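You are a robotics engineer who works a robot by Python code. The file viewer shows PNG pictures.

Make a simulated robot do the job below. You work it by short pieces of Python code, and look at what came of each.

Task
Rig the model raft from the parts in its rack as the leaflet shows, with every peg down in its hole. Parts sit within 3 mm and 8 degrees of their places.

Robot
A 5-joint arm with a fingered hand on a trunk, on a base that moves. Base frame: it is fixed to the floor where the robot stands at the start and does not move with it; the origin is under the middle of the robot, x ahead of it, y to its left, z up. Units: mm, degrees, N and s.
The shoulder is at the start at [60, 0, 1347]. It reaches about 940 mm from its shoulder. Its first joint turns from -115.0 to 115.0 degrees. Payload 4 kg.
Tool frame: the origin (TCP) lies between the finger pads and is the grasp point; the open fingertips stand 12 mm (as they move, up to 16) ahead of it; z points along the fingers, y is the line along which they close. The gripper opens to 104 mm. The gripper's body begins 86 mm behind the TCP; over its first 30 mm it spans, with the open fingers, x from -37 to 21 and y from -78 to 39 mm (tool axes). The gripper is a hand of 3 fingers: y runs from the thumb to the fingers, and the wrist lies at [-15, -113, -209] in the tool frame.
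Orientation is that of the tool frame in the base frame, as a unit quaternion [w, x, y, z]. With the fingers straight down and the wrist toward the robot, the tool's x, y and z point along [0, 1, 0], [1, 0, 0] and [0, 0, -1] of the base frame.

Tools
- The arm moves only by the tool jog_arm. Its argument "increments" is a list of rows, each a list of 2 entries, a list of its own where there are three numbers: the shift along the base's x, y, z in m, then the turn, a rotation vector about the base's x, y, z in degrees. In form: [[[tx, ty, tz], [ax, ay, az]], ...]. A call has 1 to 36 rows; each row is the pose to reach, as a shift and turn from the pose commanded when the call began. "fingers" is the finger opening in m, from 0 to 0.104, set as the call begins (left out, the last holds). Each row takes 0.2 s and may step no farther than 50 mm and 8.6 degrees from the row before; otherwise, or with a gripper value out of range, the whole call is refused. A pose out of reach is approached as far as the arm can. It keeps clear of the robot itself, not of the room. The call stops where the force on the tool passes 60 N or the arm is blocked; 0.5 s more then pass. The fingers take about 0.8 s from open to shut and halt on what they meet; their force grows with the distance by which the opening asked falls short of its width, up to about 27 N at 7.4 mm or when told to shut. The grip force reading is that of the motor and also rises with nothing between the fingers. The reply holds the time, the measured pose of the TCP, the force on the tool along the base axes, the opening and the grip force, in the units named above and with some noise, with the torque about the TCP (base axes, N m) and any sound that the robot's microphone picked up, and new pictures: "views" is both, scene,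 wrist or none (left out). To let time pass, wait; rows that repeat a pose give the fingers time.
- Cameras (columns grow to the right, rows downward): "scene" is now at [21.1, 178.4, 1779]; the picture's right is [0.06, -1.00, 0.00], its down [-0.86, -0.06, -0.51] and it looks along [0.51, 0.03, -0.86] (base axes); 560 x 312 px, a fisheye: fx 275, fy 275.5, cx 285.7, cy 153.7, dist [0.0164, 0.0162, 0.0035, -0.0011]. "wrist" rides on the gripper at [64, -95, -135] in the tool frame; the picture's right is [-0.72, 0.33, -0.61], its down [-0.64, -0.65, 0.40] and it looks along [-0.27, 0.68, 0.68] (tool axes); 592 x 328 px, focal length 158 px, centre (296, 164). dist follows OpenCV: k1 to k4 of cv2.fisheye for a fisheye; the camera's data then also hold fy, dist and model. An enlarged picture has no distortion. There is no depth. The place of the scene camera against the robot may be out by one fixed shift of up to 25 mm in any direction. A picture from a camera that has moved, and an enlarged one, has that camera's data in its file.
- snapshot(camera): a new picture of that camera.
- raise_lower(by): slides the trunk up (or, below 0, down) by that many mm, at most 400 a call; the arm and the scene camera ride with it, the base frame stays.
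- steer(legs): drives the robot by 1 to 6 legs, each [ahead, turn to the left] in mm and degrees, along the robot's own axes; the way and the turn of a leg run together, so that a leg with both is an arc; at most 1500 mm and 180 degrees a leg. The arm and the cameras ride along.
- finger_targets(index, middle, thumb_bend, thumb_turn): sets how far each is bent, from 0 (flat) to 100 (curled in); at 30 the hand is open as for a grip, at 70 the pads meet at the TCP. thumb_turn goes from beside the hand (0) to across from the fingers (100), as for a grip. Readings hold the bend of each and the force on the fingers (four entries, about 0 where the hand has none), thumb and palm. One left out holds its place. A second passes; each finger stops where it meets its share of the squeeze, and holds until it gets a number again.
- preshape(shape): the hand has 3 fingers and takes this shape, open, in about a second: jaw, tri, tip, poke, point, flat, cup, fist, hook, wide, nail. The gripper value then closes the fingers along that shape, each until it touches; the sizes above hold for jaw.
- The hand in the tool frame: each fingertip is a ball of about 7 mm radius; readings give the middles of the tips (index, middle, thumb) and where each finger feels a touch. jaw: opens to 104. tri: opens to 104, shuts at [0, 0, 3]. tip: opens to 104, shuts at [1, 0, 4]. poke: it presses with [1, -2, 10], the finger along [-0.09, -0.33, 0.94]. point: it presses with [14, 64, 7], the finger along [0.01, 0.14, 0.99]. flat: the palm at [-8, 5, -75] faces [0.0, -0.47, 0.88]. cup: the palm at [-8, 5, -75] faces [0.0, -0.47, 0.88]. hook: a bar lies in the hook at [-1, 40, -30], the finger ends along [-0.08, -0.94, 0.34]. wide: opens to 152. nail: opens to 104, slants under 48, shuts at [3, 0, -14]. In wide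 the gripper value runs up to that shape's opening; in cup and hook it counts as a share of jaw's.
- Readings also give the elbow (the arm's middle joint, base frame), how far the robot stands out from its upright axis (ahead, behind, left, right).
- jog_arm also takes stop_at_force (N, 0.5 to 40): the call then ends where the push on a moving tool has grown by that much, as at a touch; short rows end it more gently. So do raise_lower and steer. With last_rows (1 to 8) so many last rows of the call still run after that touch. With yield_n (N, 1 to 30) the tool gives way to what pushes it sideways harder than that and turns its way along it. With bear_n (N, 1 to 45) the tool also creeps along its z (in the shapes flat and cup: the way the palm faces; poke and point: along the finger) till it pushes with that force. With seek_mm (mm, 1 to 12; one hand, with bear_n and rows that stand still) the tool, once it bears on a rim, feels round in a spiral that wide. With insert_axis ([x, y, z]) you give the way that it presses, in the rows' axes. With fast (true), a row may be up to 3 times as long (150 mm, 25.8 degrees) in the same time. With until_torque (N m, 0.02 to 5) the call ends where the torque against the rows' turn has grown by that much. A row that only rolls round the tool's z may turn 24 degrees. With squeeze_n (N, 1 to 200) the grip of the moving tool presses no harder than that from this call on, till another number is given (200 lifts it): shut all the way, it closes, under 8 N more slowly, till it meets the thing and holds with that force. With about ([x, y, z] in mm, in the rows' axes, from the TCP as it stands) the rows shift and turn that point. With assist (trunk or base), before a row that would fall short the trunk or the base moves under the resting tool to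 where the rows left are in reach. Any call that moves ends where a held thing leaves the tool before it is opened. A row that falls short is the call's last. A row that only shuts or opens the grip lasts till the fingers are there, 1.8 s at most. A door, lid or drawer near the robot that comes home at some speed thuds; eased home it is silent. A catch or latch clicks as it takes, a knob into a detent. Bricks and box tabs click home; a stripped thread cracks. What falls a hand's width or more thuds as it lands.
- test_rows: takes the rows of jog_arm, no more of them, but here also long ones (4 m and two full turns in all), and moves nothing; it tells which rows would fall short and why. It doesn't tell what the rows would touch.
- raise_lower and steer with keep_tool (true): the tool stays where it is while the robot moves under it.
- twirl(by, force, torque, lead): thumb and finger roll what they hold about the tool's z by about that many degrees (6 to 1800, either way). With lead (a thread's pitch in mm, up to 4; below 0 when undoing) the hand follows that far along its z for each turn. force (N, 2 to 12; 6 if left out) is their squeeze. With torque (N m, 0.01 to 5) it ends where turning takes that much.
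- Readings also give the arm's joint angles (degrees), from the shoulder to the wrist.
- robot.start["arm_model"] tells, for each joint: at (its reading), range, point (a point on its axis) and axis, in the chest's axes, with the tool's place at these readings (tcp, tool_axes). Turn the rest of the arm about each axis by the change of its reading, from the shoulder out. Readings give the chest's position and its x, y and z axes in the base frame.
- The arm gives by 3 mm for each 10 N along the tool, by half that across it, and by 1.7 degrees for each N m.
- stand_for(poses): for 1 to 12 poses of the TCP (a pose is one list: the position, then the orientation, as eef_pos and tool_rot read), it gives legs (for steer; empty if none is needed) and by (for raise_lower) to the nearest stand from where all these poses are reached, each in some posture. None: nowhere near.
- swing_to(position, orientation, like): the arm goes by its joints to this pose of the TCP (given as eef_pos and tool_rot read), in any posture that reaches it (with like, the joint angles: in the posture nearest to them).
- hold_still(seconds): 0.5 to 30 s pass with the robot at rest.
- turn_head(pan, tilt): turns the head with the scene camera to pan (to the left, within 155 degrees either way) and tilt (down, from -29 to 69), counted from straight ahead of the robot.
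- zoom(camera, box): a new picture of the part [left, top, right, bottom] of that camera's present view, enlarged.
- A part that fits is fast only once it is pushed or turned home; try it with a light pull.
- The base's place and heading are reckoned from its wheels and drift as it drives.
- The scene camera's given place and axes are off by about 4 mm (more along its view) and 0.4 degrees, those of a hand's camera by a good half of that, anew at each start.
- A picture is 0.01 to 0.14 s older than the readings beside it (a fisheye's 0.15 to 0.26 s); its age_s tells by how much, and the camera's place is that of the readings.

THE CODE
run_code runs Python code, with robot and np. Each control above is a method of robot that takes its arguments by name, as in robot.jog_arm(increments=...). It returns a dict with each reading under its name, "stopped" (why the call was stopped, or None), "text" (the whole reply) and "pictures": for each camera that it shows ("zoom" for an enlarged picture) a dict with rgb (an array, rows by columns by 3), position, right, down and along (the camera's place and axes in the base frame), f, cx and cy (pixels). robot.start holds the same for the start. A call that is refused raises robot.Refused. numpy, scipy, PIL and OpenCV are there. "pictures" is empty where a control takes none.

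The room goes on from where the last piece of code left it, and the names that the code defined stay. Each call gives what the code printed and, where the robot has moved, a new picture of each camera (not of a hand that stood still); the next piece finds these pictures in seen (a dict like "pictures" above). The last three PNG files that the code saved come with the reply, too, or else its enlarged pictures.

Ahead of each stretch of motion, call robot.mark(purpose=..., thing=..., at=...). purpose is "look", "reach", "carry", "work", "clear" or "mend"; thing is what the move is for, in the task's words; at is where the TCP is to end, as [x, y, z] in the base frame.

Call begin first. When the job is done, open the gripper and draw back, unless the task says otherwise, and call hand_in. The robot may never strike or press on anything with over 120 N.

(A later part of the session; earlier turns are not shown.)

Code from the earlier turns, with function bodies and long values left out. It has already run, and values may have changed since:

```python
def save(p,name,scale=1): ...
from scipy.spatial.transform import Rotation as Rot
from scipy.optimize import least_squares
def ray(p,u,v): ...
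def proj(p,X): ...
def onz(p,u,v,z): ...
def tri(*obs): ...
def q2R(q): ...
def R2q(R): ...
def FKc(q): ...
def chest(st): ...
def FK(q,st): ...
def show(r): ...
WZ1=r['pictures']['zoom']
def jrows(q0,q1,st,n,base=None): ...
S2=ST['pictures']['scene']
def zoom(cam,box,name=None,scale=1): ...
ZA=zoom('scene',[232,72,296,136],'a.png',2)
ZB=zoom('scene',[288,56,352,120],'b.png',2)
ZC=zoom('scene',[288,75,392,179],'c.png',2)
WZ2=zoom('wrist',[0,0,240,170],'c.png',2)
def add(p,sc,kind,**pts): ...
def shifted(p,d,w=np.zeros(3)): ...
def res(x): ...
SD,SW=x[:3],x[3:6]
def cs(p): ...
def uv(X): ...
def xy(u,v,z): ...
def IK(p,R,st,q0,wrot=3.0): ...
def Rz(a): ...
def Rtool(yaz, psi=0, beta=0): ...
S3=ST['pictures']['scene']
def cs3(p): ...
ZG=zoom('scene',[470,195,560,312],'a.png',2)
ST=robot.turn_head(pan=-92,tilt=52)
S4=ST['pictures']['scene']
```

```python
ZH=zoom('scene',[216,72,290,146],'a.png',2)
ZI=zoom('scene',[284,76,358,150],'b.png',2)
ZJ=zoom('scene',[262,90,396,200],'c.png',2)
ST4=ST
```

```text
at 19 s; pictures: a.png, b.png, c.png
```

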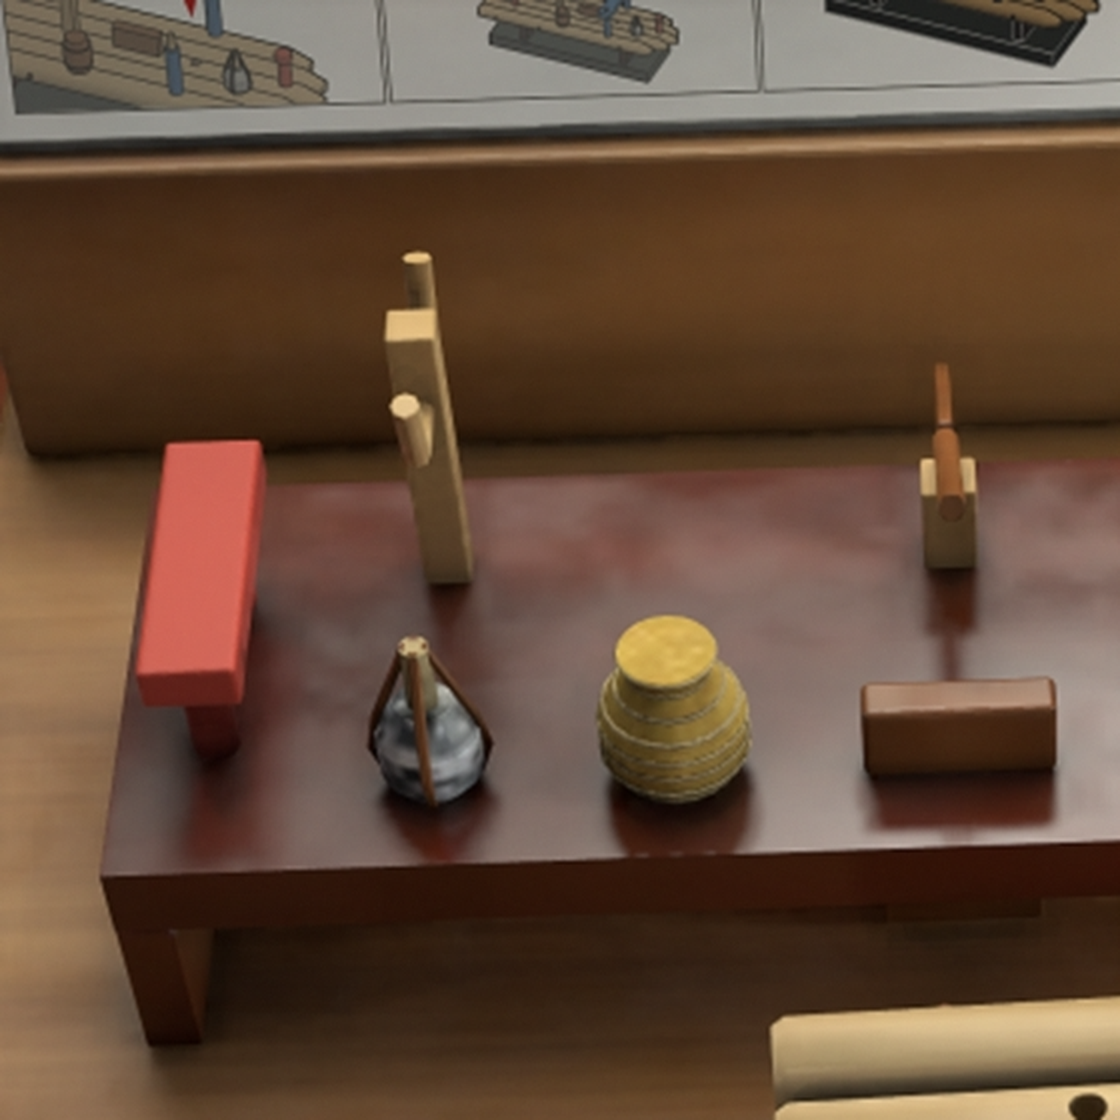

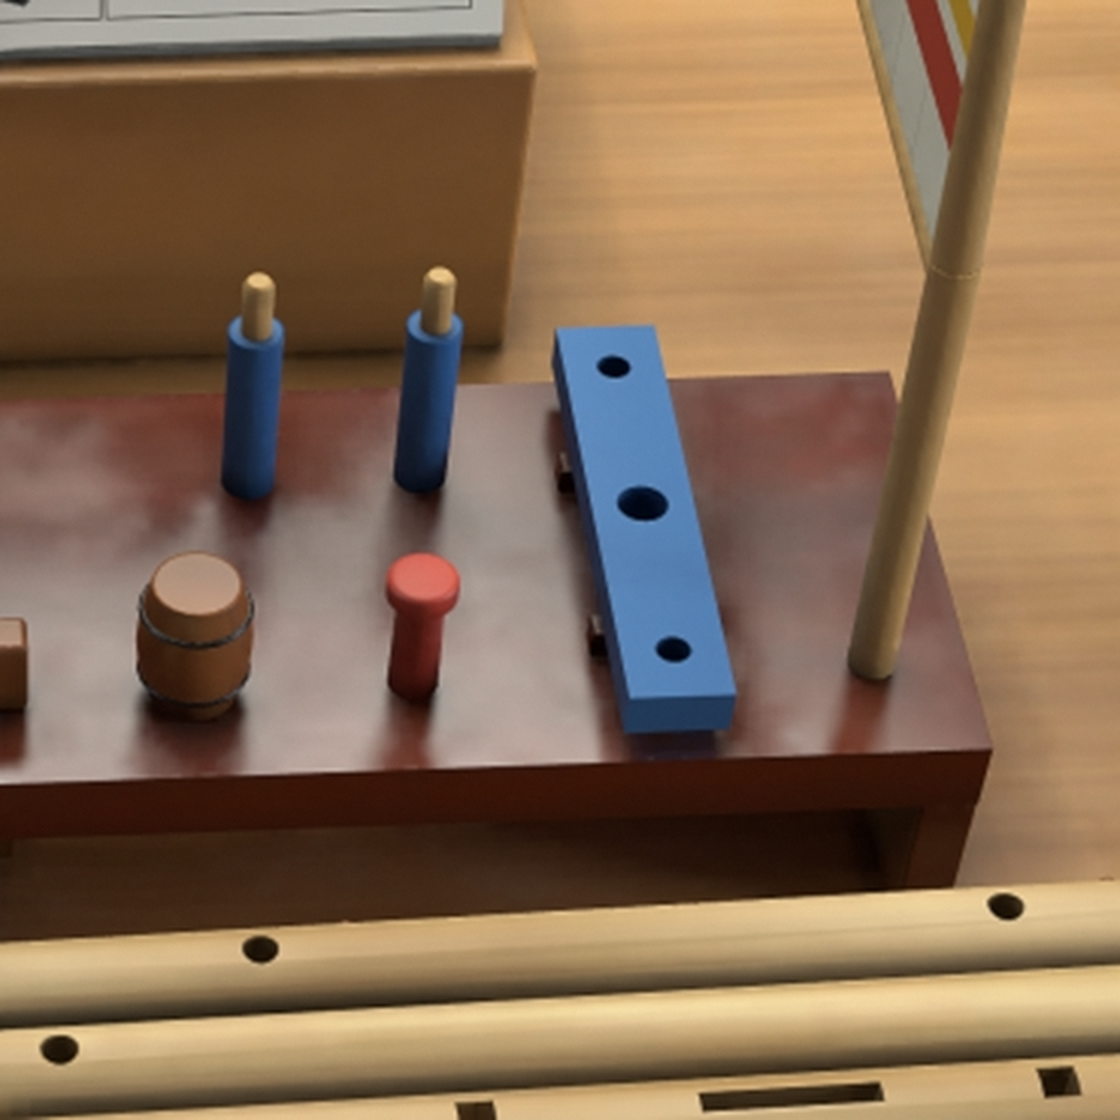

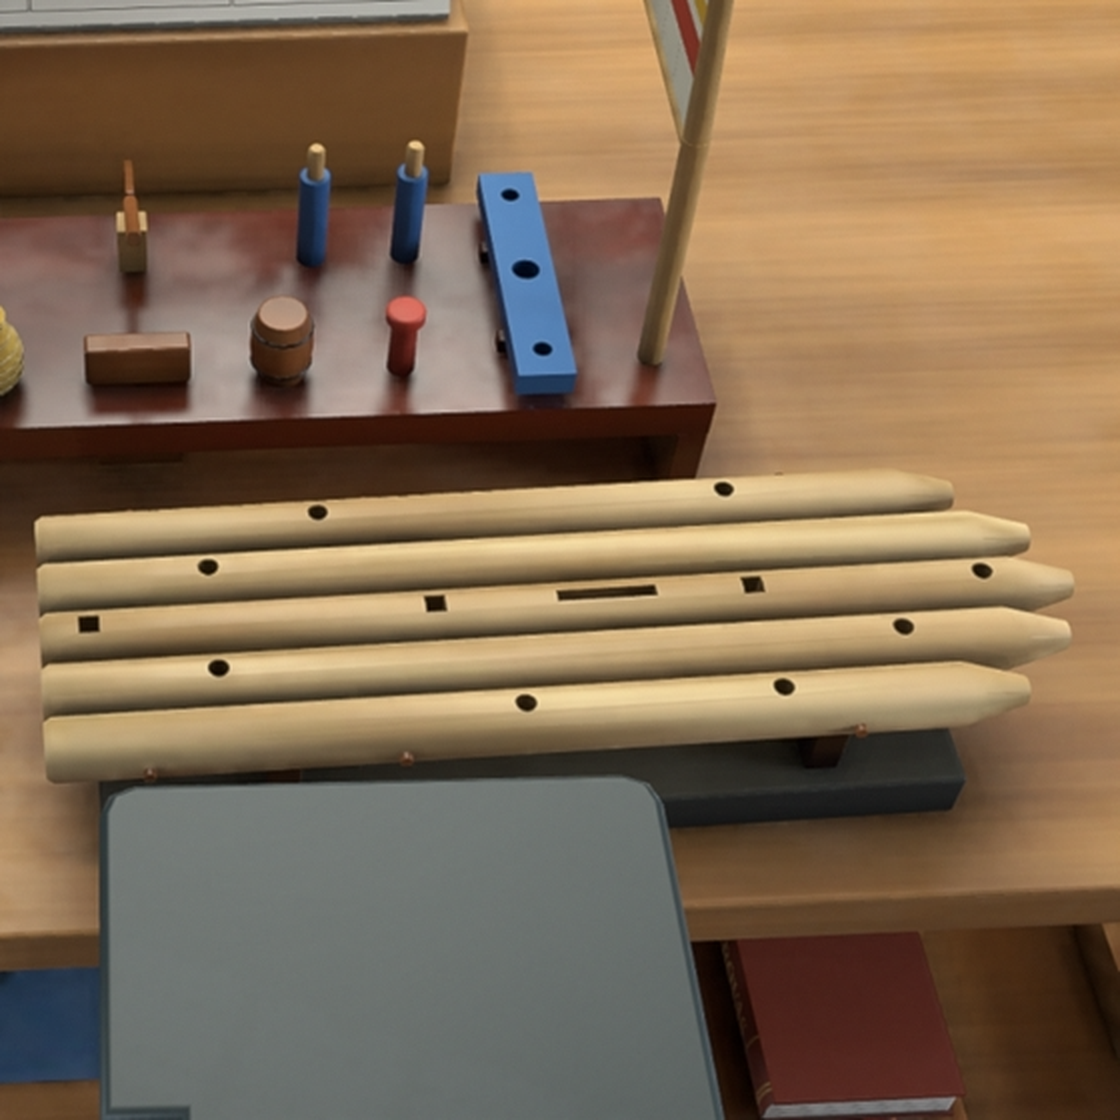

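```python
PICS=[]   # dict(p,kind,stance,head,pts)
def addpic(p,sc,kind,stance,heading,sig=None,**pts):
    PICS.append(dict(p={k:v for k,v in p.items() if k!='rgb'},kind=kind,stance=stance,head=heading,sig=sig or (0.6 if kind=='s' else 1.0),pts={k:((u+0.5)/sc-0.5,(v+0.5)/sc-0.5) for k,(u,v) in pts.items()}))
addpic(ZC,2,'s',0,0,h_basket=(317,467),h_postF=(695,335),h_benchF=(237,555),h_benchN=(298,656),h_oar=(148,649),h_esp=(474,530),slotL=(589,489),slotR=(677,459),h_mast=(763,427),h_boll=(965,353),h_anch=(917,430),h_barrel=(605,606),h_postN=(834,521),
  bbF=(345,67),bbM=(398,148),bbN=(454,232),rackNR=(631,243),rackFR=(481,31),baseNR=(985,565),boll_top=(313,227),rivM=(509,695),rivR=(911,544),rivL=(272,786),baseNL=(206,859))
addpic(ZA,2,'s',0,0,rackNL=(302,917),rackFL=(148,538),rackfoot=(332,1052),espT=(432,335),espF=(402,267),espN=(470,415),anchT=(543,635),baskT=(760,578),rbFL=(205,496),rbFR=(289,474),rbNL=(301,726),rbNR=(384,700),oarH=(975,381),oarB=(788,232),cbNL=(932,584),cbNR=(1093,537),oarNL=(893,432),espNL=(452,563))
addpic(ZB,2,'s',0,0,rackNR=(1003,678),rackFR=(775,352),bbF=(569,410),bbM=(650,532),bbN=(735,660),boll_top=(520,653),barrT=(334,707),p1T=(295,418),p2T=(446,375),mastJ=(945,282),h_basket=(526,1020),h_postF=(1101,818),bbNL=(719,713),bbNR=(802,689),bbFL=(504,389),bbFR=(585,364),boxTR=(392,147))
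addpic(ZG,2,'s',0,0,rackNL=(129,204),rackFL=(294,127),rackNR=(692,1037),rackFR=(883,924),rackfoot=(58,215),h_oar=(182,581),h_benchN=(207,694),h_benchF=(278,654),h_basket=(374,725),h_esp=(358,851),h_barrel=(321,954),h_postF=(619,1087),bbF=(790,791),bbM=(720,830),bbN=(648,871),boll_top=(609,747),barrT=(535,641),baskT=(373,400),espT=(468,253),espF=(500,237),espN=(428,271))
addpic(WZ2,2,'w',0,0,h_basket=(149,188),h_esp=(365,324),slotL=(528,373),slotR=(627,402),h_barrel=(499,426),h_postF=(669,375),h_mast=(705,427),h_postN=(741,483),h_anch=(807,477),h_boll=(840,467),rackNR=(640,353),bbF=(442,160),bbM=(462,200),bbN=(487,244),boll_top=(317,129),rivM=(312,437),rivR=(790,526),baseNR=(823,585),mastJ=(652,143))
addpic(WZ1,1.5,'w',0,0,h_oar=(366,217),h_benchF=(414,236),h_basket=(454,251),h_benchN=(429,305),h_esp=(518,361),slotL=(574,412),slotR=(614,450),h_postF=(618,407),rackNR=(565,343),bbF=(478,173),bbM=(495,208),bbN=(511,254),rivL=(389,347),rivM=(517,467),baseNL=(295,358))
addpic(ZH,2,'s',1,115.2,rackNL=(101,877),rackfoot=(146,1045),espT=(410,325),espF=(417,258),espN=(404,405),anchT=(413,647),baskT=(666,651),rbFL=(167,443),rbFR=(261,441),rbNL=(137,675),rbNR=(238,671),oarH=(951,507),oarB=(941,366),cbNL=(865,712),cbNR=(1056,705),oarNL=(927,568),espNL=(428,584),h_basket=(1088,1108))
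addpic(ZI,2,'s',1,115.2,rackNR=(992,749),rackFR=(889,372),bbF=(613,366),bbM=(643,502),bbN=(673,649),boll_top=(423,575),barrT=(197,583),p1T=(259,281),p2T=(439,275),mastJ=(953,270),h_basket=(260,949),h_postF=(1005,906),h_benchF=(59,1049),h_mast=(1059,1081),slotL=(700,1102),slotR=(882,1092),bbNL=(628,697),bbNR=(736,694),bbFL=(555,328),bbFR=(653,326),boxTR=(537,70))
addpic(ZJ,2,'s',1,115.2,h_basket=(317,512),h_postF=(723,489),h_benchF=(207,567),h_benchN=(218,667),h_oar=(88,624),h_esp=(435,603),slotL=(557,596),slotR=(656,590),h_mast=(753,584),h_boll=(982,570),h_anch=(903,626),h_barrel=(526,702),h_postN=(784,686),bbF=(510,194),bbM=(525,269),bbN=(542,348),rackNR=(716,404),rackFR=(659,198),rivM=(406,759),rivR=(862,730),rivL=(150,775),baseNR=(965,778))
from scipy.sparse import lil_matrix
PAR={'sshift':np.array(SD),'scam':np.zeros(6),'wcam':np.zeros(6),'T0':np.r_[uv([0,0,0])[:2],90-27.5],'zd':np.array([906.]),'zr':np.array([882.]),'dv':np.array([25.5])}
ROW=dict(h_oar=0,h_esp=0,slotL=0,slotR=0,h_mast=0,h_boll=0,h_benchF=1,h_benchN=-1,h_anch=-1,h_basket=2,h_postF=2,h_postN=-2,h_barrel=-2)
STPOS={0:np.zeros(2),1:np.array([191.,-2.])}; STSIG={1:(5,1.0)}
def Tm(T): return Rz(T[2]),np.array([T[0],T[1],0])
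def camworld(pc,par,extra=None):
    p=pc['p'];C=np.c_[p['right'],p['down'],p['along']];o=np.array(p['position'],float)
    m=par['scam'] if pc['kind']=='s' else par['wcam']
    if extra is not None: m=m+extra
    o=o+C@m[:3];C=C@Rot.from_rotvec(m[3:],degrees=True).as_matrix()
    if pc['kind']=='s': o=o+Rz(pc['head'])@par['sshift']
    R,t=Tm(par['T%d'%pc['stance']]);o=R@o+t;C=R@C
    return dict(p,position=o,right=C[:,0],down=C[:,1],along=C[:,2])
def bundle(verbose=True,free=None):
    for pc in PICS:
        k='T%d'%pc['stance']
        if k not in PAR: PAR[k]=PAR['T%d'%(pc['stance']-1)].copy()
    cnt={}
    for i,pc in enumerate(PICS):
        PAR.setdefault('e%d'%i,np.zeros(6))
        for k,(u,v) in pc['pts'].items(): cnt.setdefault(k,[]).append((camworld(pc,PAR),u,v))
    for k,o in cnt.items():
        if k not in PAR and len(o)>1: PAR[k]=tri(*o)[0]
    blocks=[]
    for i,pc in enumerate(PICS):
        ks=[k for k in pc['pts'] if k in PAR]
        def f(par,pc=pc,ks=ks,i=i):
            return ((proj(camworld(pc,par,par['e%d'%i]),[par[k] for k in ks])-[pc['pts'][k] for k in ks])/pc['sig']).ravel()
        blocks.append((f,ks+['e%d'%i,'T%d'%pc['stance']]+(['scam','sshift'] if pc['kind']=='s' else ['wcam']),True))
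        blocks.append((lambda par,i=i:par['e%d'%i]/[.6,.6,.6,.06,.06,.06],['e%d'%i],False))
    blocks.append((lambda par:np.r_[par['sshift']/14,par['scam']/[3,3,5,.3,.3,.3],par['wcam']/[2,2,3,.2,.2,.2],par['h_oar'][0]/.01],['sshift','scam','wcam','h_oar'],False))
    for k,n in ROW.items(): blocks.append((lambda par,k=k,n=n:np.array([(par[k][1]-n*par['dv'][0])/.2,(par[k][2]-par['zd'][0])/.2]),[k,'dv','zd'],False))
    for k in ['rackNL','rackNR','rackFL','rackFR','oarNL','espNL']: blocks.append((lambda par,k=k:np.array([(par[k][2]-par['zr'][0])/.2]),[k,'zr'],False))
    for a,b in [('h_benchF','h_benchN'),('h_postF','h_postN'),('h_postF','h_mast')]: blocks.append((lambda par,a=a,b=b:np.array([(par[a][0]-par[b][0])/.1]),[a,b],False))
    for s in STSIG:
        if 'T%d'%s not in PAR: continue
        def f(par,s=s):
            a,b=par['T%d'%(s-1)],par['T%d'%s];Ra,ta=Tm(a);Rb,tb=Tm(b);c=np.r_[STPOS[s],0]
            return np.r_[(Ra@c+ta-Rb@c-tb)[:2]/STSIG[s][0],(a[2]-b[2])/STSIG[s][1]]
        blocks.append((f,['T%d'%(s-1),'T%d'%s],False))
    keys=[k for k in PAR if free is None or k in free];idx={};n=0
    for k in keys: idx[k]=n;n+=len(PAR[k])
    for it in range(8):
        H=np.eye(n)*1e-6;g=np.zeros(n);tot=[]
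        for f,ks,rob in blocks:
            ks=[k for k in ks if k in idx]
            if not ks: continue
            r0=f(PAR);w=1/np.sqrt(np.sqrt(1+(r0/2)**2)) if rob else np.ones(len(r0))
            if rob: tot.append(r0)
            J=[];I=[]
            for k in ks:
                for j in range(len(PAR[k])):
                    PAR[k][j]+=1e-4;J.append((f(PAR)-r0)/1e-4*w);PAR[k][j]-=1e-4;I.append(idx[k]+j)
            J=np.array(J);H[np.ix_(I,I)]+=J@J.T;g[I]+=J@(r0*w)
        d=-np.linalg.solve(H,g)
        for k in keys: PAR[k]=PAR[k]+d[idx[k]:idx[k]+len(PAR[k])]
        if np.abs(d).max()<0.01: break
    if verbose:
        print('rms',[round(float(np.sqrt(np.mean(t**2))),2) for t in tot])
        for k in PAR:
            if k in('sshift','scam','wcam','zd','zr','dv') or k[0]=='T': print(k,PAR[k],end='; ')
        print()
bundle()
for k in PAR:
    if len(PAR[k])==3 and k[0]!='T': print(k,PAR[k])
```

```text
rms [0.53, 0.62, 0.43, 0.67, 0.52, 0.71, 28.8, 0.45, 0.39]
sshift [ -1.95   1.27 -18.13]; scam [-4.21  2.76  0.14  0.07 -0.15 -0.28]; wcam [ 0.44 -0.03 -0.44 -0.13  0.06  0.05]; T0 [-143.94 -626.35   62.47]; zd [907.06]; zr [881.81]; dv [26.07]; T1 [-145.46 -621.26   62.18]; 
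sshift [ -1.95   1.27 -18.13]
h_basket [ 98.7   52.11 907.07]
h_postF [272.08  52.22 907.06]
h_benchF [ 50.58  26.07 907.07]
h_benchN [ 50.58 -25.99 907.1 ]
h_oar [ -0.     0.   907.05]
h_esp [141.15   0.04 907.05]
slotL [191.49  -0.07 907.08]
slotR [232.14  -0.07 906.98]
h_mast [272.1   -0.07 907.04]
h_boll [367.98   0.04 907.09]
h_anch [327.5  -26.08 907.05]
h_barrel [169.2  -52.13 907.02]
h_postN [272.09 -52.12 907.06]
bbF [214.55 250.07 903.33]
bbM [213.   197.57 903.49]
bbN [211.53 144.94 903.42]
rackNR [290.78 125.61 881.84]
rackFR [294.9  266.45 881.86]
baseNR [361.43 -59.43 841.86]
boll_top [150.26 158.76 918.77]
rivM [121.25 -66.55 893.73]
rivR [303.32 -65.86 892.9 ]
rivL [ 20.49 -66.67 893.78]
baseNL [  1.97 -58.12 838.7 ]
rackNL [-179.64  139.94  881.74]
rackFL [-176.36  280.95  881.8 ]
rackfoot [-179.31  140.04  819.1 ]
espT [-96.84 247.07 959.56]
espF [-95.75 273.7  959.06]
espN [-97.6  216.91 959.41]
anchT [-98.47 168.54 925.44]
baskT [-37.78 168.91 919.49]
rbFL [-163.19  252.15  921.88]
rbFR [-139.68  252.12  920.75]
rbNL [-165.42  168.41  921.03]
rbNR [-142.03  171.63  917.22]
oarH [ 33.59 190.27 942.59]
oarB [ 37.94 333.79 867.17]
cbNL [  9.93 163.95 900.64]
cbNR [ 57.09 162.44 900.65]
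oarNL [ 29.04 235.21 881.84]
espNL [-101.75  238.88  881.79]
barrT [ 95.09 160.38 919.24]
p1T [117.37 235.92 948.74]
p2T [162.19 233.65 949.64]
mastJ [ 266.18  161.98 1003.26]
bbNL [197.35 128.27 904.67]
bbNR [224.21 129.14 902.38]
bbFL [201.12 264.8  904.1 ]
bbFR [227.39 264.6  903.64]
boxTR [209.41 357.22 917.03]
at 19 s; pictures: none, as the robot has not moved
```

```python
PICS[6]['pts']['h_benchF']=PICS[6]['pts'].pop('h_basket');bundle()
for k in 'espT espF espN anchT baskT rbFL rbFR rbNL rbNR oarH oarB cbNL cbNR oarNL espNL'.split(): print(k,PAR[k])
STANCE=1
def TT(): return Tm(PAR['T%d'%STANCE])
def w2o(p,R=None):
    A,t=TT();q=A.T@(np.array(p,float)-t)
    return q if R is None else (q,A.T@R)
def o2w(p,R=None):
    A,t=TT();q=A@np.array(p,float)+t
    return q if R is None else (q,A@R)
def cur(st=None):
    st=st or ST; return o2w(st['eef_pos'],q2R(st['tool_rot']))
def body(st=None):
    st=st or ST;x,y,h=st['robot x, y, heading']
    return {'chest position':[x,y,st['chest position'][2]],'chest axes':np.array(st['chest axes'])}
def wbody(u,v,h,z=None):
    # body dict for a planned stand given in the world frame
    o=w2o([u,v,0]);return {'chest position':[o[0],o[1],z or ST['chest position'][2]],'chest axes':Rz(h-PAR['T%d'%STANCE][2]).T}
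def wstand(st=None):
    st=st or ST;x,y,h=st['robot x, y, heading'];return np.r_[o2w([x,y,0])[:2],h+PAR['T%d'%STANCE][2]]
def qfull(a,pit,roll): return np.array([a[0],a[1],0,a[2],0,pit-a[1]-a[2],roll])
def pitch(q): return q[1]+q[3]+q[5]
def IKp(po,pit,roll,b,q0):
    s=least_squares(lambda a:FK(qfull(a,pit,roll),b)[0]-po,[q0[0],q0[1],np.clip(q0[3],8,140)],bounds=([-180,-60,1],[180,200,170]))
    return qfull(s.x,pit,roll),np.linalg.norm(s.fun)
def solve(p,yaz=None,psi=None,beta=0,b=None):
    # world TCP p; give yaz or psi, the other follows from the five joints
    b=b or body();c,C=chest(b);po=w2o(p);d=C.T@(po-c)-[60,0,0];q1=-np.degrees(np.arctan2(d[1],d[0]))
    az=np.degrees(np.arctan2(*(TT()[0]@C@d)[[1,0]]))
    def mk(x): return Rtool(yaz,x,beta) if yaz is not None else Rtool(x,psi,beta)
    def f(x):
        pp,RR=FK([x[0],x[1],0,x[2],0,x[3],x[4]],b)
        return np.r_[pp-po,3*Rot.from_matrix(RR@w2o(p,mk(x[5]))[1].T).as_rotvec(degrees=True)]
    g=((az-yaz+180)%360-180) if yaz is not None else psi
    s=least_squares(f,[q1,60,70,10,-g,g*0.8 if yaz is not None else az-psi],bounds=([-180,-60,1,-180,-200,-400],[180,200,170,180,200,400]));x=s.x
    return np.array([x[0],x[1],0,x[2],0,x[3],x[4]]),mk(x[5]),x[5],np.linalg.norm(s.fun)
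from scipy.interpolate import splprep,splev
def curve(pts,rad=40):
    # polyline with rounded corners
    pts=[np.array(p,float) for p in pts];out=[pts[0]]
    for i in range(1,len(pts)-1):
        a,b,c=pts[i-1:i+2];la,lc=np.linalg.norm(a-b),np.linalg.norm(c-b)
        r=rad[i-1] if hasattr(rad,'__len__') else rad
        A=b+(a-b)/la*min(r,la*(0.5 if i>1 else 1));C=b+(c-b)/lc*min(r,lc*(0.5 if i<len(pts)-2 else 1))
        out+=[(1-t)**2*A+2*t*(1-t)*b+t*t*C for t in np.linspace(0,1,10)]
    out.append(pts[-1]);out=np.array(out);s=np.r_[0,np.cumsum(np.linalg.norm(np.diff(out,axis=0),axis=1))]
    return out,s
def plan(way,qend=None,vmax=40,acc=9,rad=40,turn=(0,1),v0=None):
    # way: world points after the present one; orientation blends to that of qend between the shares turn
    b=body();q0=np.array(ST['joint angles']);pc,Rc=np.array(ST['eef_pos']),q2R(ST['tool_rot'])
    pf,Rf=FK(q0,b);off=pc-pf
    pts,s=curve([o2w(pc)]+list(way),rad);L=s[-1]
    qe=q0 if qend is None else qend
    for scale in (1,.85,.7,.55,.4,.3,.2):
        n=1
        while True:
            k=np.arange(1,n+1);v=np.minimum(np.minimum(k*acc,(n+1-k)*acc),vmax)*scale
            if v.sum()>=L: break
            n+=1
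        ss=np.cumsum(v)/v.sum()*L;q=q0;rows=[];pp,RR=pc,Rc;ok=True;err=0;qs=[]
        for x in ss:
            p=w2o([np.interp(x,s,pts[:,j]) for j in range(3)])
            t=np.clip((x/L-turn[0])/(turn[1]-turn[0]),0,1);t=t*t*(3-2*t)
            q,e=IKp(p-off,pitch(q0)+(pitch(qe)-pitch(q0))*t,q0[6]+(qe[6]-q0[6])*t,b,q);err=max(err,e);qs.append(q)
            dR=FK(q,b)[1]@Rf.T;R=dR@Rc
            if np.linalg.norm(p-pp)>49 or Rot.from_matrix(R@RR.T).magnitude()>np.radians(8.3): ok=False;break
            rows.append([[float(a) for a in (p-pc)/1000],[float(a) for a in Rot.from_matrix(dR).as_rotvec(degrees=True)]]);pp,RR=p,R
        if ok: break
    qs=np.array(qs)
    print('rows',len(rows),'ikerr %.1f'%err,'qmin',qs.min(0)[[0,1,3,5,6]].round(),'qmax',qs.max(0)[[0,1,3,5,6]].round())
    return rows
def test(rows):
    t=robot.test_rows(increments=rows)['text'];ok=t.startswith('every row is in reach')
    if not ok: print(t)
    return ok
def mark(purpose,thing,p): robot.mark(purpose=purpose,thing=thing,at=[round(float(x),1) for x in w2o(p)])
def rep(r=None):
    r=r or ST;p,R=cur(r);A=TT()[0]
    print('t',r['time'],'stop:',r['stopped'],'| pos',p,'yaz %.2f'%np.degrees(np.arctan2(R[1,1],R[0,1])),'z',R[:,2].round(3),'F',A@r['contact_force'],'T',A@r['ft_torque'],'open',r['opening'],'grip',r['grasp_force'],'q',r['joint angles'])
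def go(rows,**kw):
    global ST
    assert test(rows)
    ST=robot.jog_arm(increments=rows,**kw);rep()
    for l in ST['text'].split('\n'):
        if l.split(':')[0] not in KNOWN: print('  *',l)
    return ST
KNOWN=[l.split(':')[0] for l in ST['text'].split('\n')]+["joints allow a turn about the tool's z of"]
print(wstand(),cur()[0]);print(robot.snapshot(camera='wrist').keys())
RA=-1.75
pg=np.array([33.5,165.5,945]);qe,Re,psi,e=solve(pg,yaz=90+RA);print(qe,psi,e)
rows=plan([[-400,-120,1010],[-60,120,1020],pg],qe,rad=150);print(test(rows))
```

```text
rms [0.52, 0.56, 0.39, 0.62, 0.52, 0.67, 0.53, 0.43, 0.39]
sshift [ -1.63   0.51 -20.26]; scam [-3.83  1.41  1.65 -0.07 -0.2  -0.27]; wcam [ 0.52  0.18 -1.52 -0.15  0.06  0.03]; T0 [-142.81 -623.25   62.48]; zd [908.37]; zr [884.59]; dv [25.91]; T1 [-146.1  -618.86   62.14]; 
espT [-98.45 241.31 962.65]
espF [-97.39 267.75 961.97]
espN [-99.2  211.4  962.65]
anchT [-100.2   163.56  929.03]
baskT [-40.21 163.35 923.68]
rbFL [-164.23  246.52  925.2 ]
rbFR [-140.98  246.44  924.05]
rbNL [-166.42  163.53  924.74]
rbNR [-143.29  166.67  920.94]
oarH [ 30.37 184.93 945.71]
oarB [ 34.51 326.95 870.48]
cbNL [  6.85 158.74 904.46]
cbNR [ 53.43 157.15 904.44]
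oarNL [ 25.87 230.1  884.63]
espNL [-103.54  234.05  884.59]
[ -55.03 -450.85  177.34] [-463.68 -259.94  844.2 ]
dict_keys(['stopped', 'text', 'taken', 'pictures'])
[101.25  41.87   0.    97.     0.     3.11 -15.49] -9.479686192149295 9.678815793448732e-12
rows 22 ikerr 0.0 qmin [ 29.  11.  97. -90. -15.] qmax [101.  58. 154.   3.   3.]
would fall short: row 2, 3, 4, 5, 6, 7, 8, 9, 10, 11, 12, 13, 14, 15, 16, 17, 18, 19, 20, 21, 22 (row 2: joint 3 at its end (1 is at the shoulder); short by 17.0 mm and 2.0 degrees; another posture of the arm reaches the last pose; with assist the robot looks for a place from which the rows are in reach)
fingertips at the last pose, as now bent (base frame): [[827.0, 238.0, 941.0], [835.0, 223.0, 942.0], [725.0, 181.0, 943.0]]
False
at 19 s; pictures: scene, wrist
```

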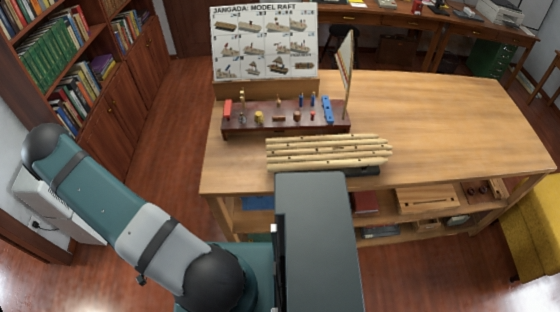

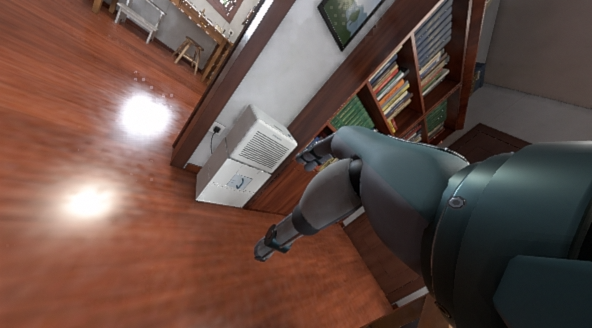

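```python
pg=np.array([30.5,162,950]);qe,Re,psi,e=solve(pg,yaz=90+RA)
rows=plan([[-480,-130,1000],[-230,70,1040],[-10,130,1015],pg],qe,rad=120,turn=(0,.75),vmax=45)
if test(rows):
    mark('reach','centreboard',pg)
    go(rows,fingers=0.040,views='wrist');print(ST['fingertips'])
    WA=zoom('wrist',[130,60,350,280],'a.png',2)
```

```text
rows 22 ikerr 0.0 qmin [ 29.  14.  98. -89. -15.] qmax [101.  58. 148.   5.   3.]
would fall short: row 3, 4, 5, 6, 7, 8, 9, 10, 11, 12, 13, 14, 15, 16, 17, 18, 19, 20, 21, 22 (row 3: joint 3 at its end (1 is at the shoulder); short by 26.0 mm and 2.0 degrees; another posture of the arm reaches the last pose; with assist the robot looks for a place from which the rows are in reach)
fingertips at the last pose, as now bent (base frame): [[823.0, 239.0, 946.0], [831.0, 224.0, 947.0], [720.0, 182.0, 948.0]]
at 19 s; pictures: scene, wrist
```

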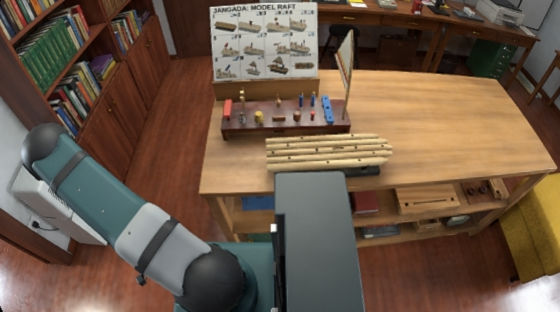

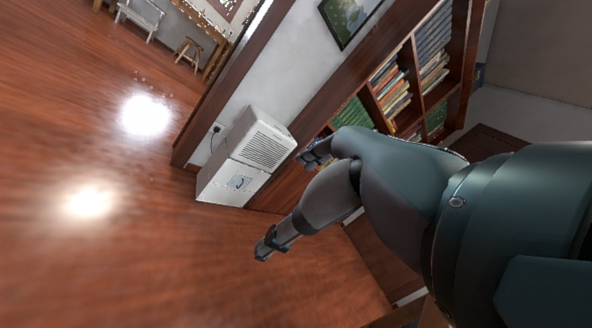

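```python
rows=plan([[-515,-130,980],[-240,70,1040],[-10,130,1015],pg],qe,rad=120,turn=(0,.7),vmax=45)
if test(rows):
    mark('reach','centreboard',pg)
    go(rows,fingers=0.040,views='wrist');print(ST['fingertips'])
    WA=zoom('wrist',[130,60,350,280],'a.png',2)
```

```text
rows 23 ikerr 0.0 qmin [ 29.  16.  98. -89. -15.] qmax [101.  58. 146.   5.   3.]
t 23.6 stop: None | pos [ 31.04 163.44 951.6 ] yaz 88.15 z [ 0.16 -0.   -0.99] F [-0.99 -0.16  1.2 ] T [0.05 0.04 0.02] open 39.5 grip 0.0 q [101.2, 40.9, 0.0, 97.4, 0.0, 3.6, -15.3]
  * touch: [[3.6, 28.3, 10.8], -, -]
[[6.1, 26.8, 4.2], [-11.9, 27.2, 4.7], [0.1, -28.0, 3.0]]
at 24 s; pictures: scene, wrist, a.png
```

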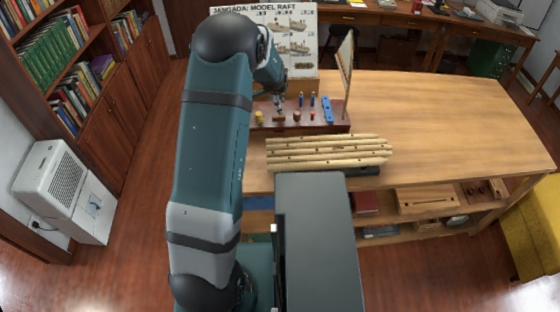

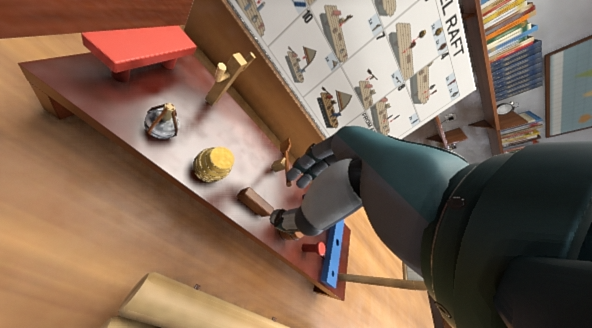

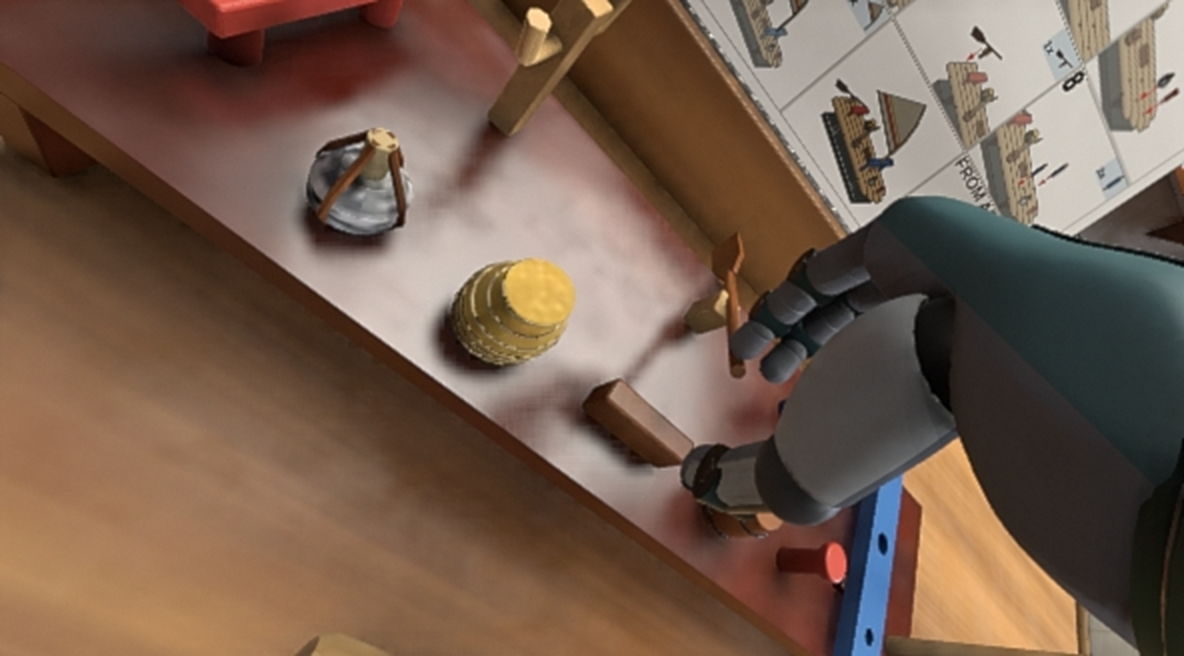

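```python
ZK=zoom('scene',[250,76,310,136],'a.png',2)
WB=zoom('wrist',[225,130,325,230],'b.png',2)
WC=zoom('wrist',[10,10,370,310],'c.png',2)
print(ST['finger forces'])
```

```text
[1.7, 0.0, 0.0, 0.0, 0.2, 0.1]
at 24 s; pictures: a.png, b.png, c.png
```

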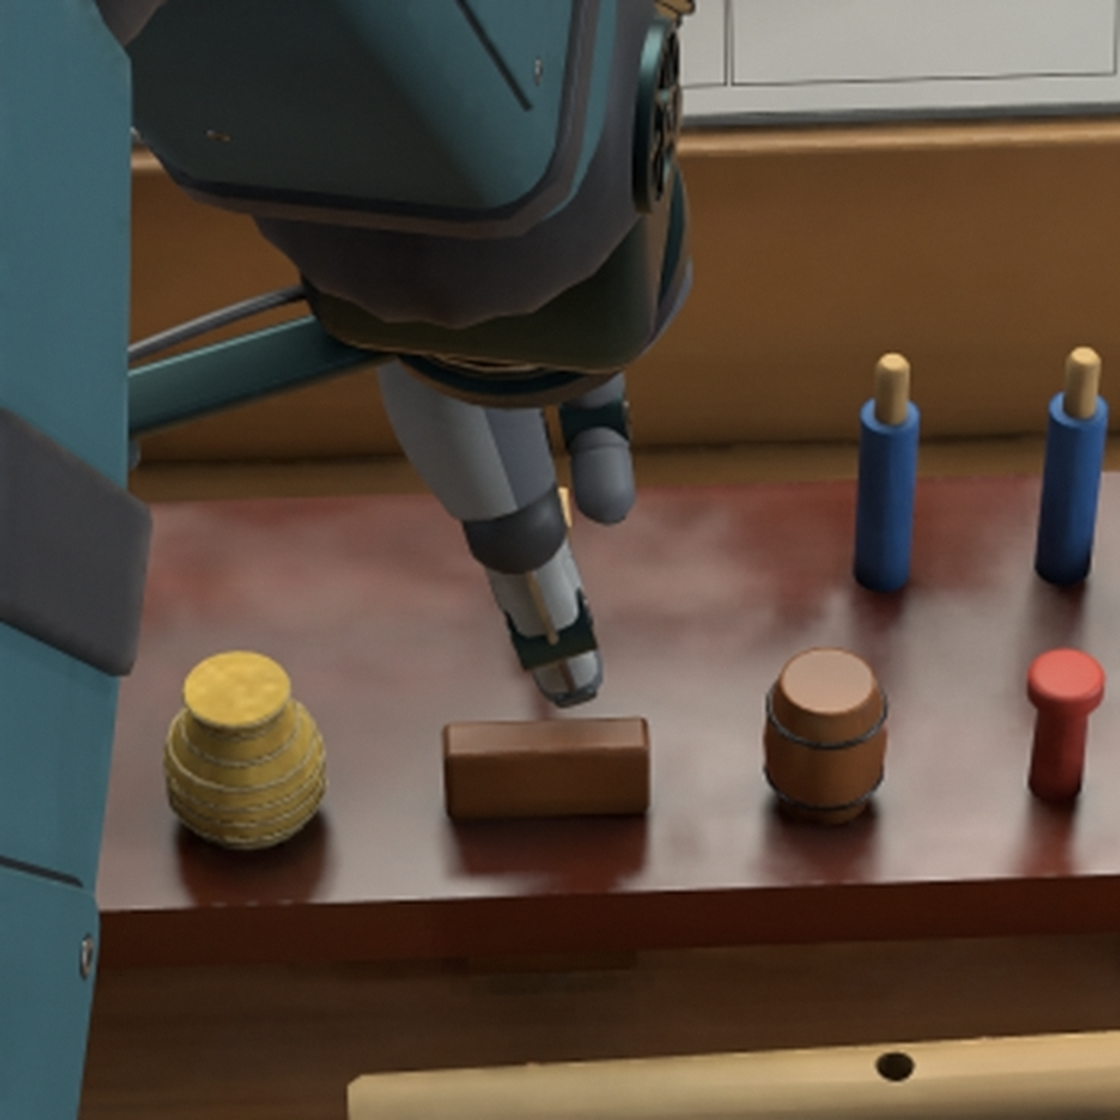

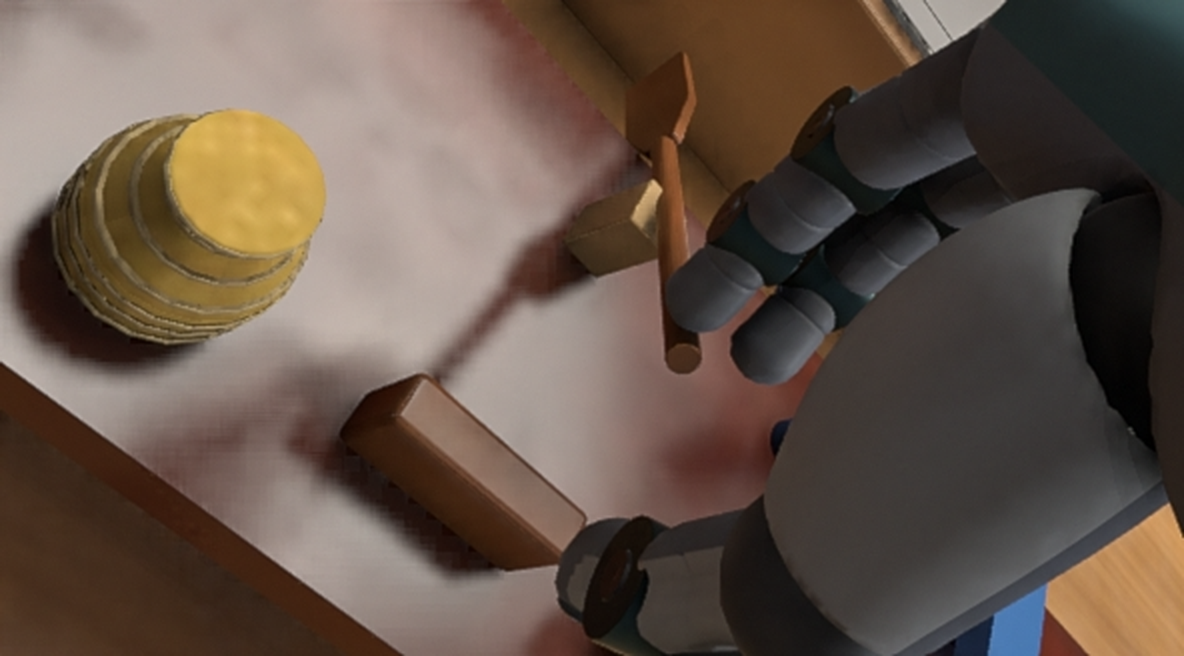

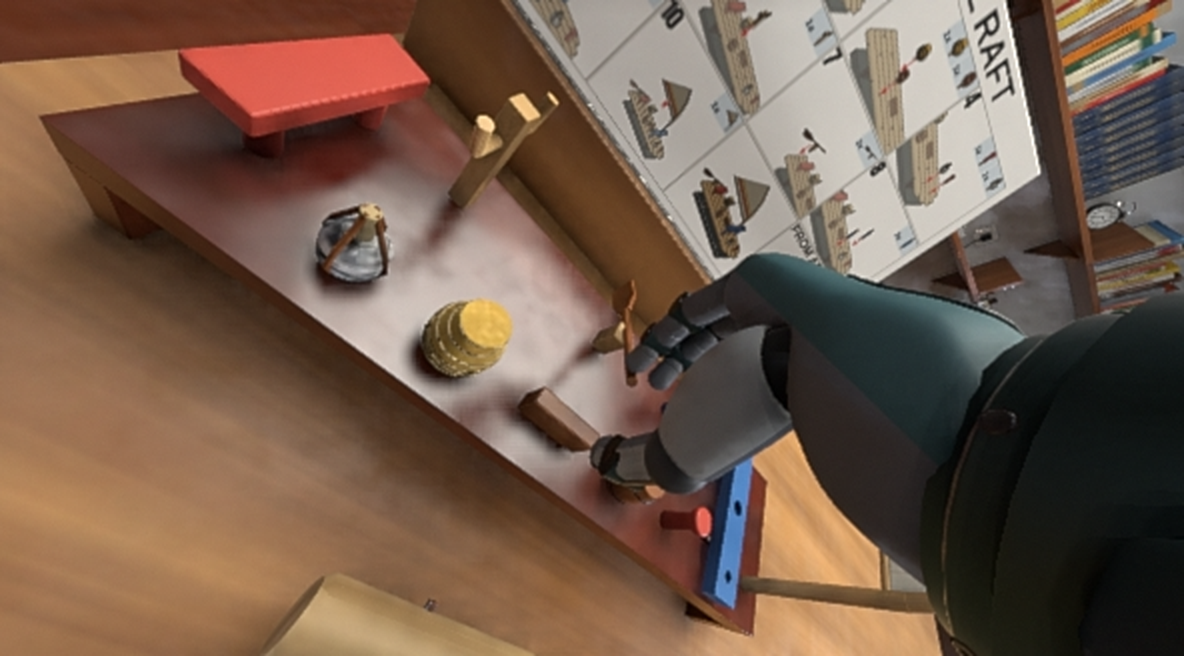

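```python
H1=115.2
addpic(WC,2,'w',1,H1,rackNL=(39,117),rackNR=(750,634),rackFR=(768,478),espT=(523,107),espN=(485,123),espF=(552,98),anchT=(371,212),baskT=(486,322),rbNL=(179,49),rbNR=(249,116),rbFL=(390,34),rbFR=(428,76),bbM=(738,508),bbN=(728,577),boll_top=(704,521),espNL=(449,193),bbNR=(733,608),bbNL=(704,592))
addpic(WA,2,'w',1,H1,espN=(538,19),anchT=(381,139),baskT=(539,291),bbM=(882,544),bbN=(869,637),boll_top=(836,562),espNL=(488,117),rackFR=(922,508))
addpic(WB,2,'w',1,H1,baskT=(249,182),cbNL=(397,419),oarNL=(564,237))
addpic(ZK,2,'s',1,H1,baskT=(238,689),barrT=(827,680),boll_top=(1066,671),p1T=(893,362),p2T=(1083,356),h_basket=(895,1066),cbNL=(446,756),cbNR=(649,748))
bundle()
for k in 'rackNL rackNR rackFL rackFR espT espF espN anchT baskT barrT boll_top p1T p2T rbFL rbFR rbNL rbNR oarH oarB cbNL cbNR oarNL espNL bbF bbM bbN mastJ'.split(): print(k,PAR[k])
def cam(p,kind='w'): return camworld(dict(p=p,kind=kind,stance=STANCE,head=ST['robot x, y, heading'][2]),PAR)
def px(u,v,sc=2): return (u+.5)/sc-.5,(v+.5)/sc-.5
def upx(a,sc=2): return (np.array(a)+.5)*sc-.5
pw,Rw=cur();print(pw)
print('tips',upx(proj(cam(WB),[pw+Rw@t for t in ST['fingertips']])))
def toolplane(c,u,v,x):
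    o,d=ray(c,*px(u,v));o=Rw.T@(o-pw);d=Rw.T@d;return o+d*(x-o[0])/d[0]
for nm,(u,v,x) in dict(tip=(708,290,6),dip=(757,238,7),mid=(800,205,8),pip=(845,160,9),prox=(960,85,11),dipout=(745,182,7),pipout=(845,88,9),proxout=(975,28,11),th1=(625,578,0),th2=(790,590,0)).items(): print(nm,toolplane(cam(WB),u,v,x))
print('handle end',[onz(cam(WB),*px(682,357),z) for z in (940,943,946)])
print('cb',[onz(cam(WB),*px(u,v),PAR['cbNL'][2]) for u,v in [(397,419),(422,376),(586,514)]],[onz(cam(WB),*px(u,v),PAR['zr'][0]) for u,v in [(341,436),(499,569)]])
```

```text
rms [0.53, 0.77, 0.46, 0.67, 0.5, 0.69, 0.77, 0.39, 0.39, 1.07, 0.33, 0.86, 0.68]
sshift [ -0.4   -0.23 -22.13]; scam [-3.99  1.21  0.44 -0.07 -0.25 -0.31]; wcam [ 0.61 -0.   -0.8  -0.19 -0.05 -0.02]; T0 [-143.2  -623.57   62.44]; zd [908.13]; zr [883.89]; dv [25.9]; T1 [-144.58 -618.55   62.07]; 
rackNL [-180.5   136.56  883.88]
rackNR [288.14 123.91 883.85]
rackFL [-176.96  275.84  883.88]
rackFR [292.   263.28 883.89]
espT [-98.46 240.49 962.72]
espF [-97.39 266.92 962.04]
espN [-99.13 210.99 962.4 ]
anchT [-100.13  163.33  928.68]
baskT [-40.33 162.41 924.  ]
barrT [ 94.34 159.3  919.94]
boll_top [149.12 157.57 919.86]
p1T [116.59 234.35 949.12]
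p2T [161.14 232.18 949.88]
rbFL [-164.11  246.6   924.51]
rbFR [-140.98  244.92  924.93]
rbNL [-166.35  164.23  923.53]
rbNR [-143.43  163.75  923.39]
oarH [ 30.2  184.12 945.84]
oarB [ 34.32 325.99 870.66]
cbNL [  6.43 155.99 906.36]
cbNR [ 53.16 156.28 904.62]
oarNL [ 25.76 230.34 883.93]
espNL [-103.47  234.19  883.91]
bbF [213.04 248.48 903.79]
bbM [211.36 195.96 904.42]
bbN [209.89 143.68 904.51]
mastJ [ 264.22  160.78 1003.52]
[ 33.45 163.55 951.6 ]
tips [[693.36 301.47]
 [760.86 359.  ]
 [599.73 578.86]]
tip [ 6.   28.03  0.45]
dip [  7.    34.19 -12.03]
mid [  8.    34.19 -24.89]
pip [  9.    37.87 -35.79]
prox [ 11.    33.3  -63.68]
dipout [ 7.   62.58  5.91]
pipout [  9.    68.97 -24.43]
proxout [ 11.    49.74 -62.98]
th1 [  0.   -29.28  -4.83]
th2 [  0.   -38.54 -45.7 ]
handle end [array([ 35.99, 184.46, 940.  ]), array([ 34.02, 182.01, 943.  ]), array([ 32.04, 179.56, 946.  ])]
cb [array([  7.25, 155.77, 906.36]), array([  6.79, 165.38, 906.36]), array([ 52.09, 165.14, 906.36])] [array([  7.61, 156.83, 883.89]), array([ 52.17, 154.88, 883.89])]
at 24 s; pictures: none, as the robot has not moved
```

```python
def arc(s,a,t,n=12):
    out=[]
    for f in np.linspace(0,1,n+1)[1:]:
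        A,T=a*f,np.radians(t*f);h=np.radians(s[2]);ch=A*np.sinc(T/2/np.pi)
        out.append([s[0]+ch*np.cos(h+T/2),s[1]+ch*np.sin(h+T/2),s[2]+t*f])
    return np.array(out)
def legs_path(s,legs):
    out=[np.array([s])]
    for a,t in legs: out.append(arc(out[-1][-1],a,t))
    return np.vstack(out)
TC=np.array([-253.,-80]);TA=np.radians(-2.3);TU=np.array([np.cos(TA),np.sin(TA)]);TV=np.array([-np.sin(TA),np.cos(TA)])
def tdist(P):
    d=np.atleast_2d(P)[:,:2]-TC;return np.hypot(np.minimum(d@TU,0),np.minimum(d@TV,0))
def sh(s): return s[:2]+60*np.array([np.cos(np.radians(s[2])),np.sin(np.radians(s[2]))])
def hand_path(path):
    s0=wstand();h=Rz(-s0[2])@(cur()[0]-np.r_[s0[:2],0]);return np.array([Rz(s[2])@h+np.r_[s[:2],0] for s in path])
def find_arc(p,az,dr=(430,720),qr=(60,102),qpref=100,s0=None,wq=2.,nlegs=1,clear=358):
    s0=wstand() if s0 is None else s0
    def st(x): return legs_path(s0,np.reshape(x,(-1,2))*[100,10])
    def geo(x):
        s=st(x)[-1];d=np.array(p[:2])-sh(s);a=np.degrees(np.arctan2(d[1],d[0]));return a,np.linalg.norm(d),(s[2]-a+180)%360-180
    from scipy.optimize import minimize
    cons=[dict(type='eq',fun=lambda x:(geo(x)[0]-az+180)%360-180),dict(type='ineq',fun=lambda x:np.r_[(tdist(st(x))[2:]-clear)/10,(geo(x)[1]-dr[0])/10,(dr[1]-geo(x)[1])/10,geo(x)[2]-qr[0],qr[1]-geo(x)[2]])]
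    best=None;rs=np.random.RandomState(0)
    for k in range(10):
        r=minimize(lambda x:np.sum(np.sqrt(x**2+.01)*np.tile([1,.4],nlegs))+wq*((geo(x)[2]-qpref)/30)**2,rs.randn(2*nlegs)*2.5,constraints=cons,method='SLSQP')
        if r.success and (best is None or r.fun<best.fun): best=r
    x=best.x;P=st(x);print('legs',(np.reshape(x,(-1,2))*[100,10]).round(1).tolist(),'end',P[-1],'az,d,q1',np.array(geo(x)),'clear',tdist(P).min().round())
    return (np.reshape(x,(-1,2))*[100,10]).round(1).tolist(),P
legs,Pth=find_arc([45,160.3],90+RA+15)
print(hand_path(Pth)[::3])
for dq in (70,80,90):
    try: find_arc([227,0],90+15,s0=Pth[-1],qr=(dq,102))
    except Exception as e: print(dq,'none')
```

```text
legs [[-304.1, 2.5]] end [ 250.65 -458.52  179.76] az,d,q1 [103.25 635.48  76.51] clear 358.0
[[ 33.45 163.55 951.6 ]
 [102.73 161.25 951.6 ]
 [172.04 159.7  951.6 ]
 [241.35 158.9  951.6 ]
 [310.68 158.86 951.6 ]]
70 none
80 none
90 none
at 24 s; pictures: none, as the robot has not moved
```

```python
p=cur()[0]+[6,-12,45]
rows=plan([cur()[0]+[0,0,20],p],rad=15)
mark('mend','oar handle (lift off it)',p);go(rows)
mark('reach','centreboard',p)
ST=robot.preshape(shape='tip');rep();print(ST['fingertips'],ST['bend'])
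ST=robot.steer(legs=[[-303,0]],keep_tool=True);rep();print(ST['text']);print(wstand())
```

```text
rows 4 ikerr 0.0 qmin [101.  35.  97.   4. -15.] qmax [102.  40. 100.   8. -15.]
t 24.9 stop: None | pos [ 39.05 150.84 997.2 ] yaz 87.40 z [ 0.17 -0.01 -0.99] F [ 0.03 -0.58 -0.4 ] T [-0.01 -0.03  0.01] open 39.4 grip 0.0 q [102.0, 34.5, 0.0, 99.9, 0.0, 7.5, -15.6]
t 25.8 stop: None | pos [ 39.1  150.93 997.4 ] yaz 87.40 z [ 0.17 -0.01 -0.99] F [ 0.06 -1.39  0.5 ] T [-0.   -0.01  0.02] open 96.0 grip 0.0 q [102.0, 34.6, 0.0, 99.9, 0.0, 7.5, -15.6]
[[0.0, 56.3, 3.0], [-8.6, -5.0, -43.5], [-0.7, -58.0, 2.1]] [31.0, 91.0, 33.0, 98.0]
t 26.8 stop: None | pos [ 39.62 150.43 994.9 ] yaz 87.56 z [ 0.16 -0.01 -0.99] F [ 0.79 -0.65 -0.4 ] T [-0.01 -0.    0.01] open 98.5 grip 0.0 q [101.2, 34.4, 0.0, 100.3, 0.0, 7.3, -14.6]
time: 26.8
eef_pos: [765.7, 197.4, 994.9]
tool_rot: [0.066, 0.532, 0.843, -0.042]
contact_force: [-0.2, -1.0, -0.4]
ft_torque: [-0.01, 0.01, 0.01]
opening: 98.5
grasp_force: 0.0
shape: tip
bend: [31.0, 93.0, 32.0, 97.0]
finger forces: [0.1, 0.0, 0.0, 0.0, 0.1, 0.0]
fingertips: [[0.1, 56.9, 2.9], [-8.5, -3.9, -47.5], [-0.2, -59.8, 2.2]]
joint angles: [101.2, 34.4, 0.0, 100.3, 0.0, 7.3, -14.6]
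elbow: [384.7, 95.8, 1426.6]
trunk travel left (down, up): [-681.0, 309.0]
robot x, y, heading: [197.5, -8.7, 115.1]
stands out: [286.0, 286.0, 326.0, 671.0]
chest position: [195.6, -9.9, 1167.8]
chest axes: [[-0.4249, 0.9053, -0.0005], [-0.9053, -0.4249, 0.0002], [-0.0001, 0.0005, 1.0]]
head pan, tilt: [-91.9, 52.0]
cut short: leg 1
[ -44.39 -448.13  177.17]
at 27 s; pictures: scene, wrist
```

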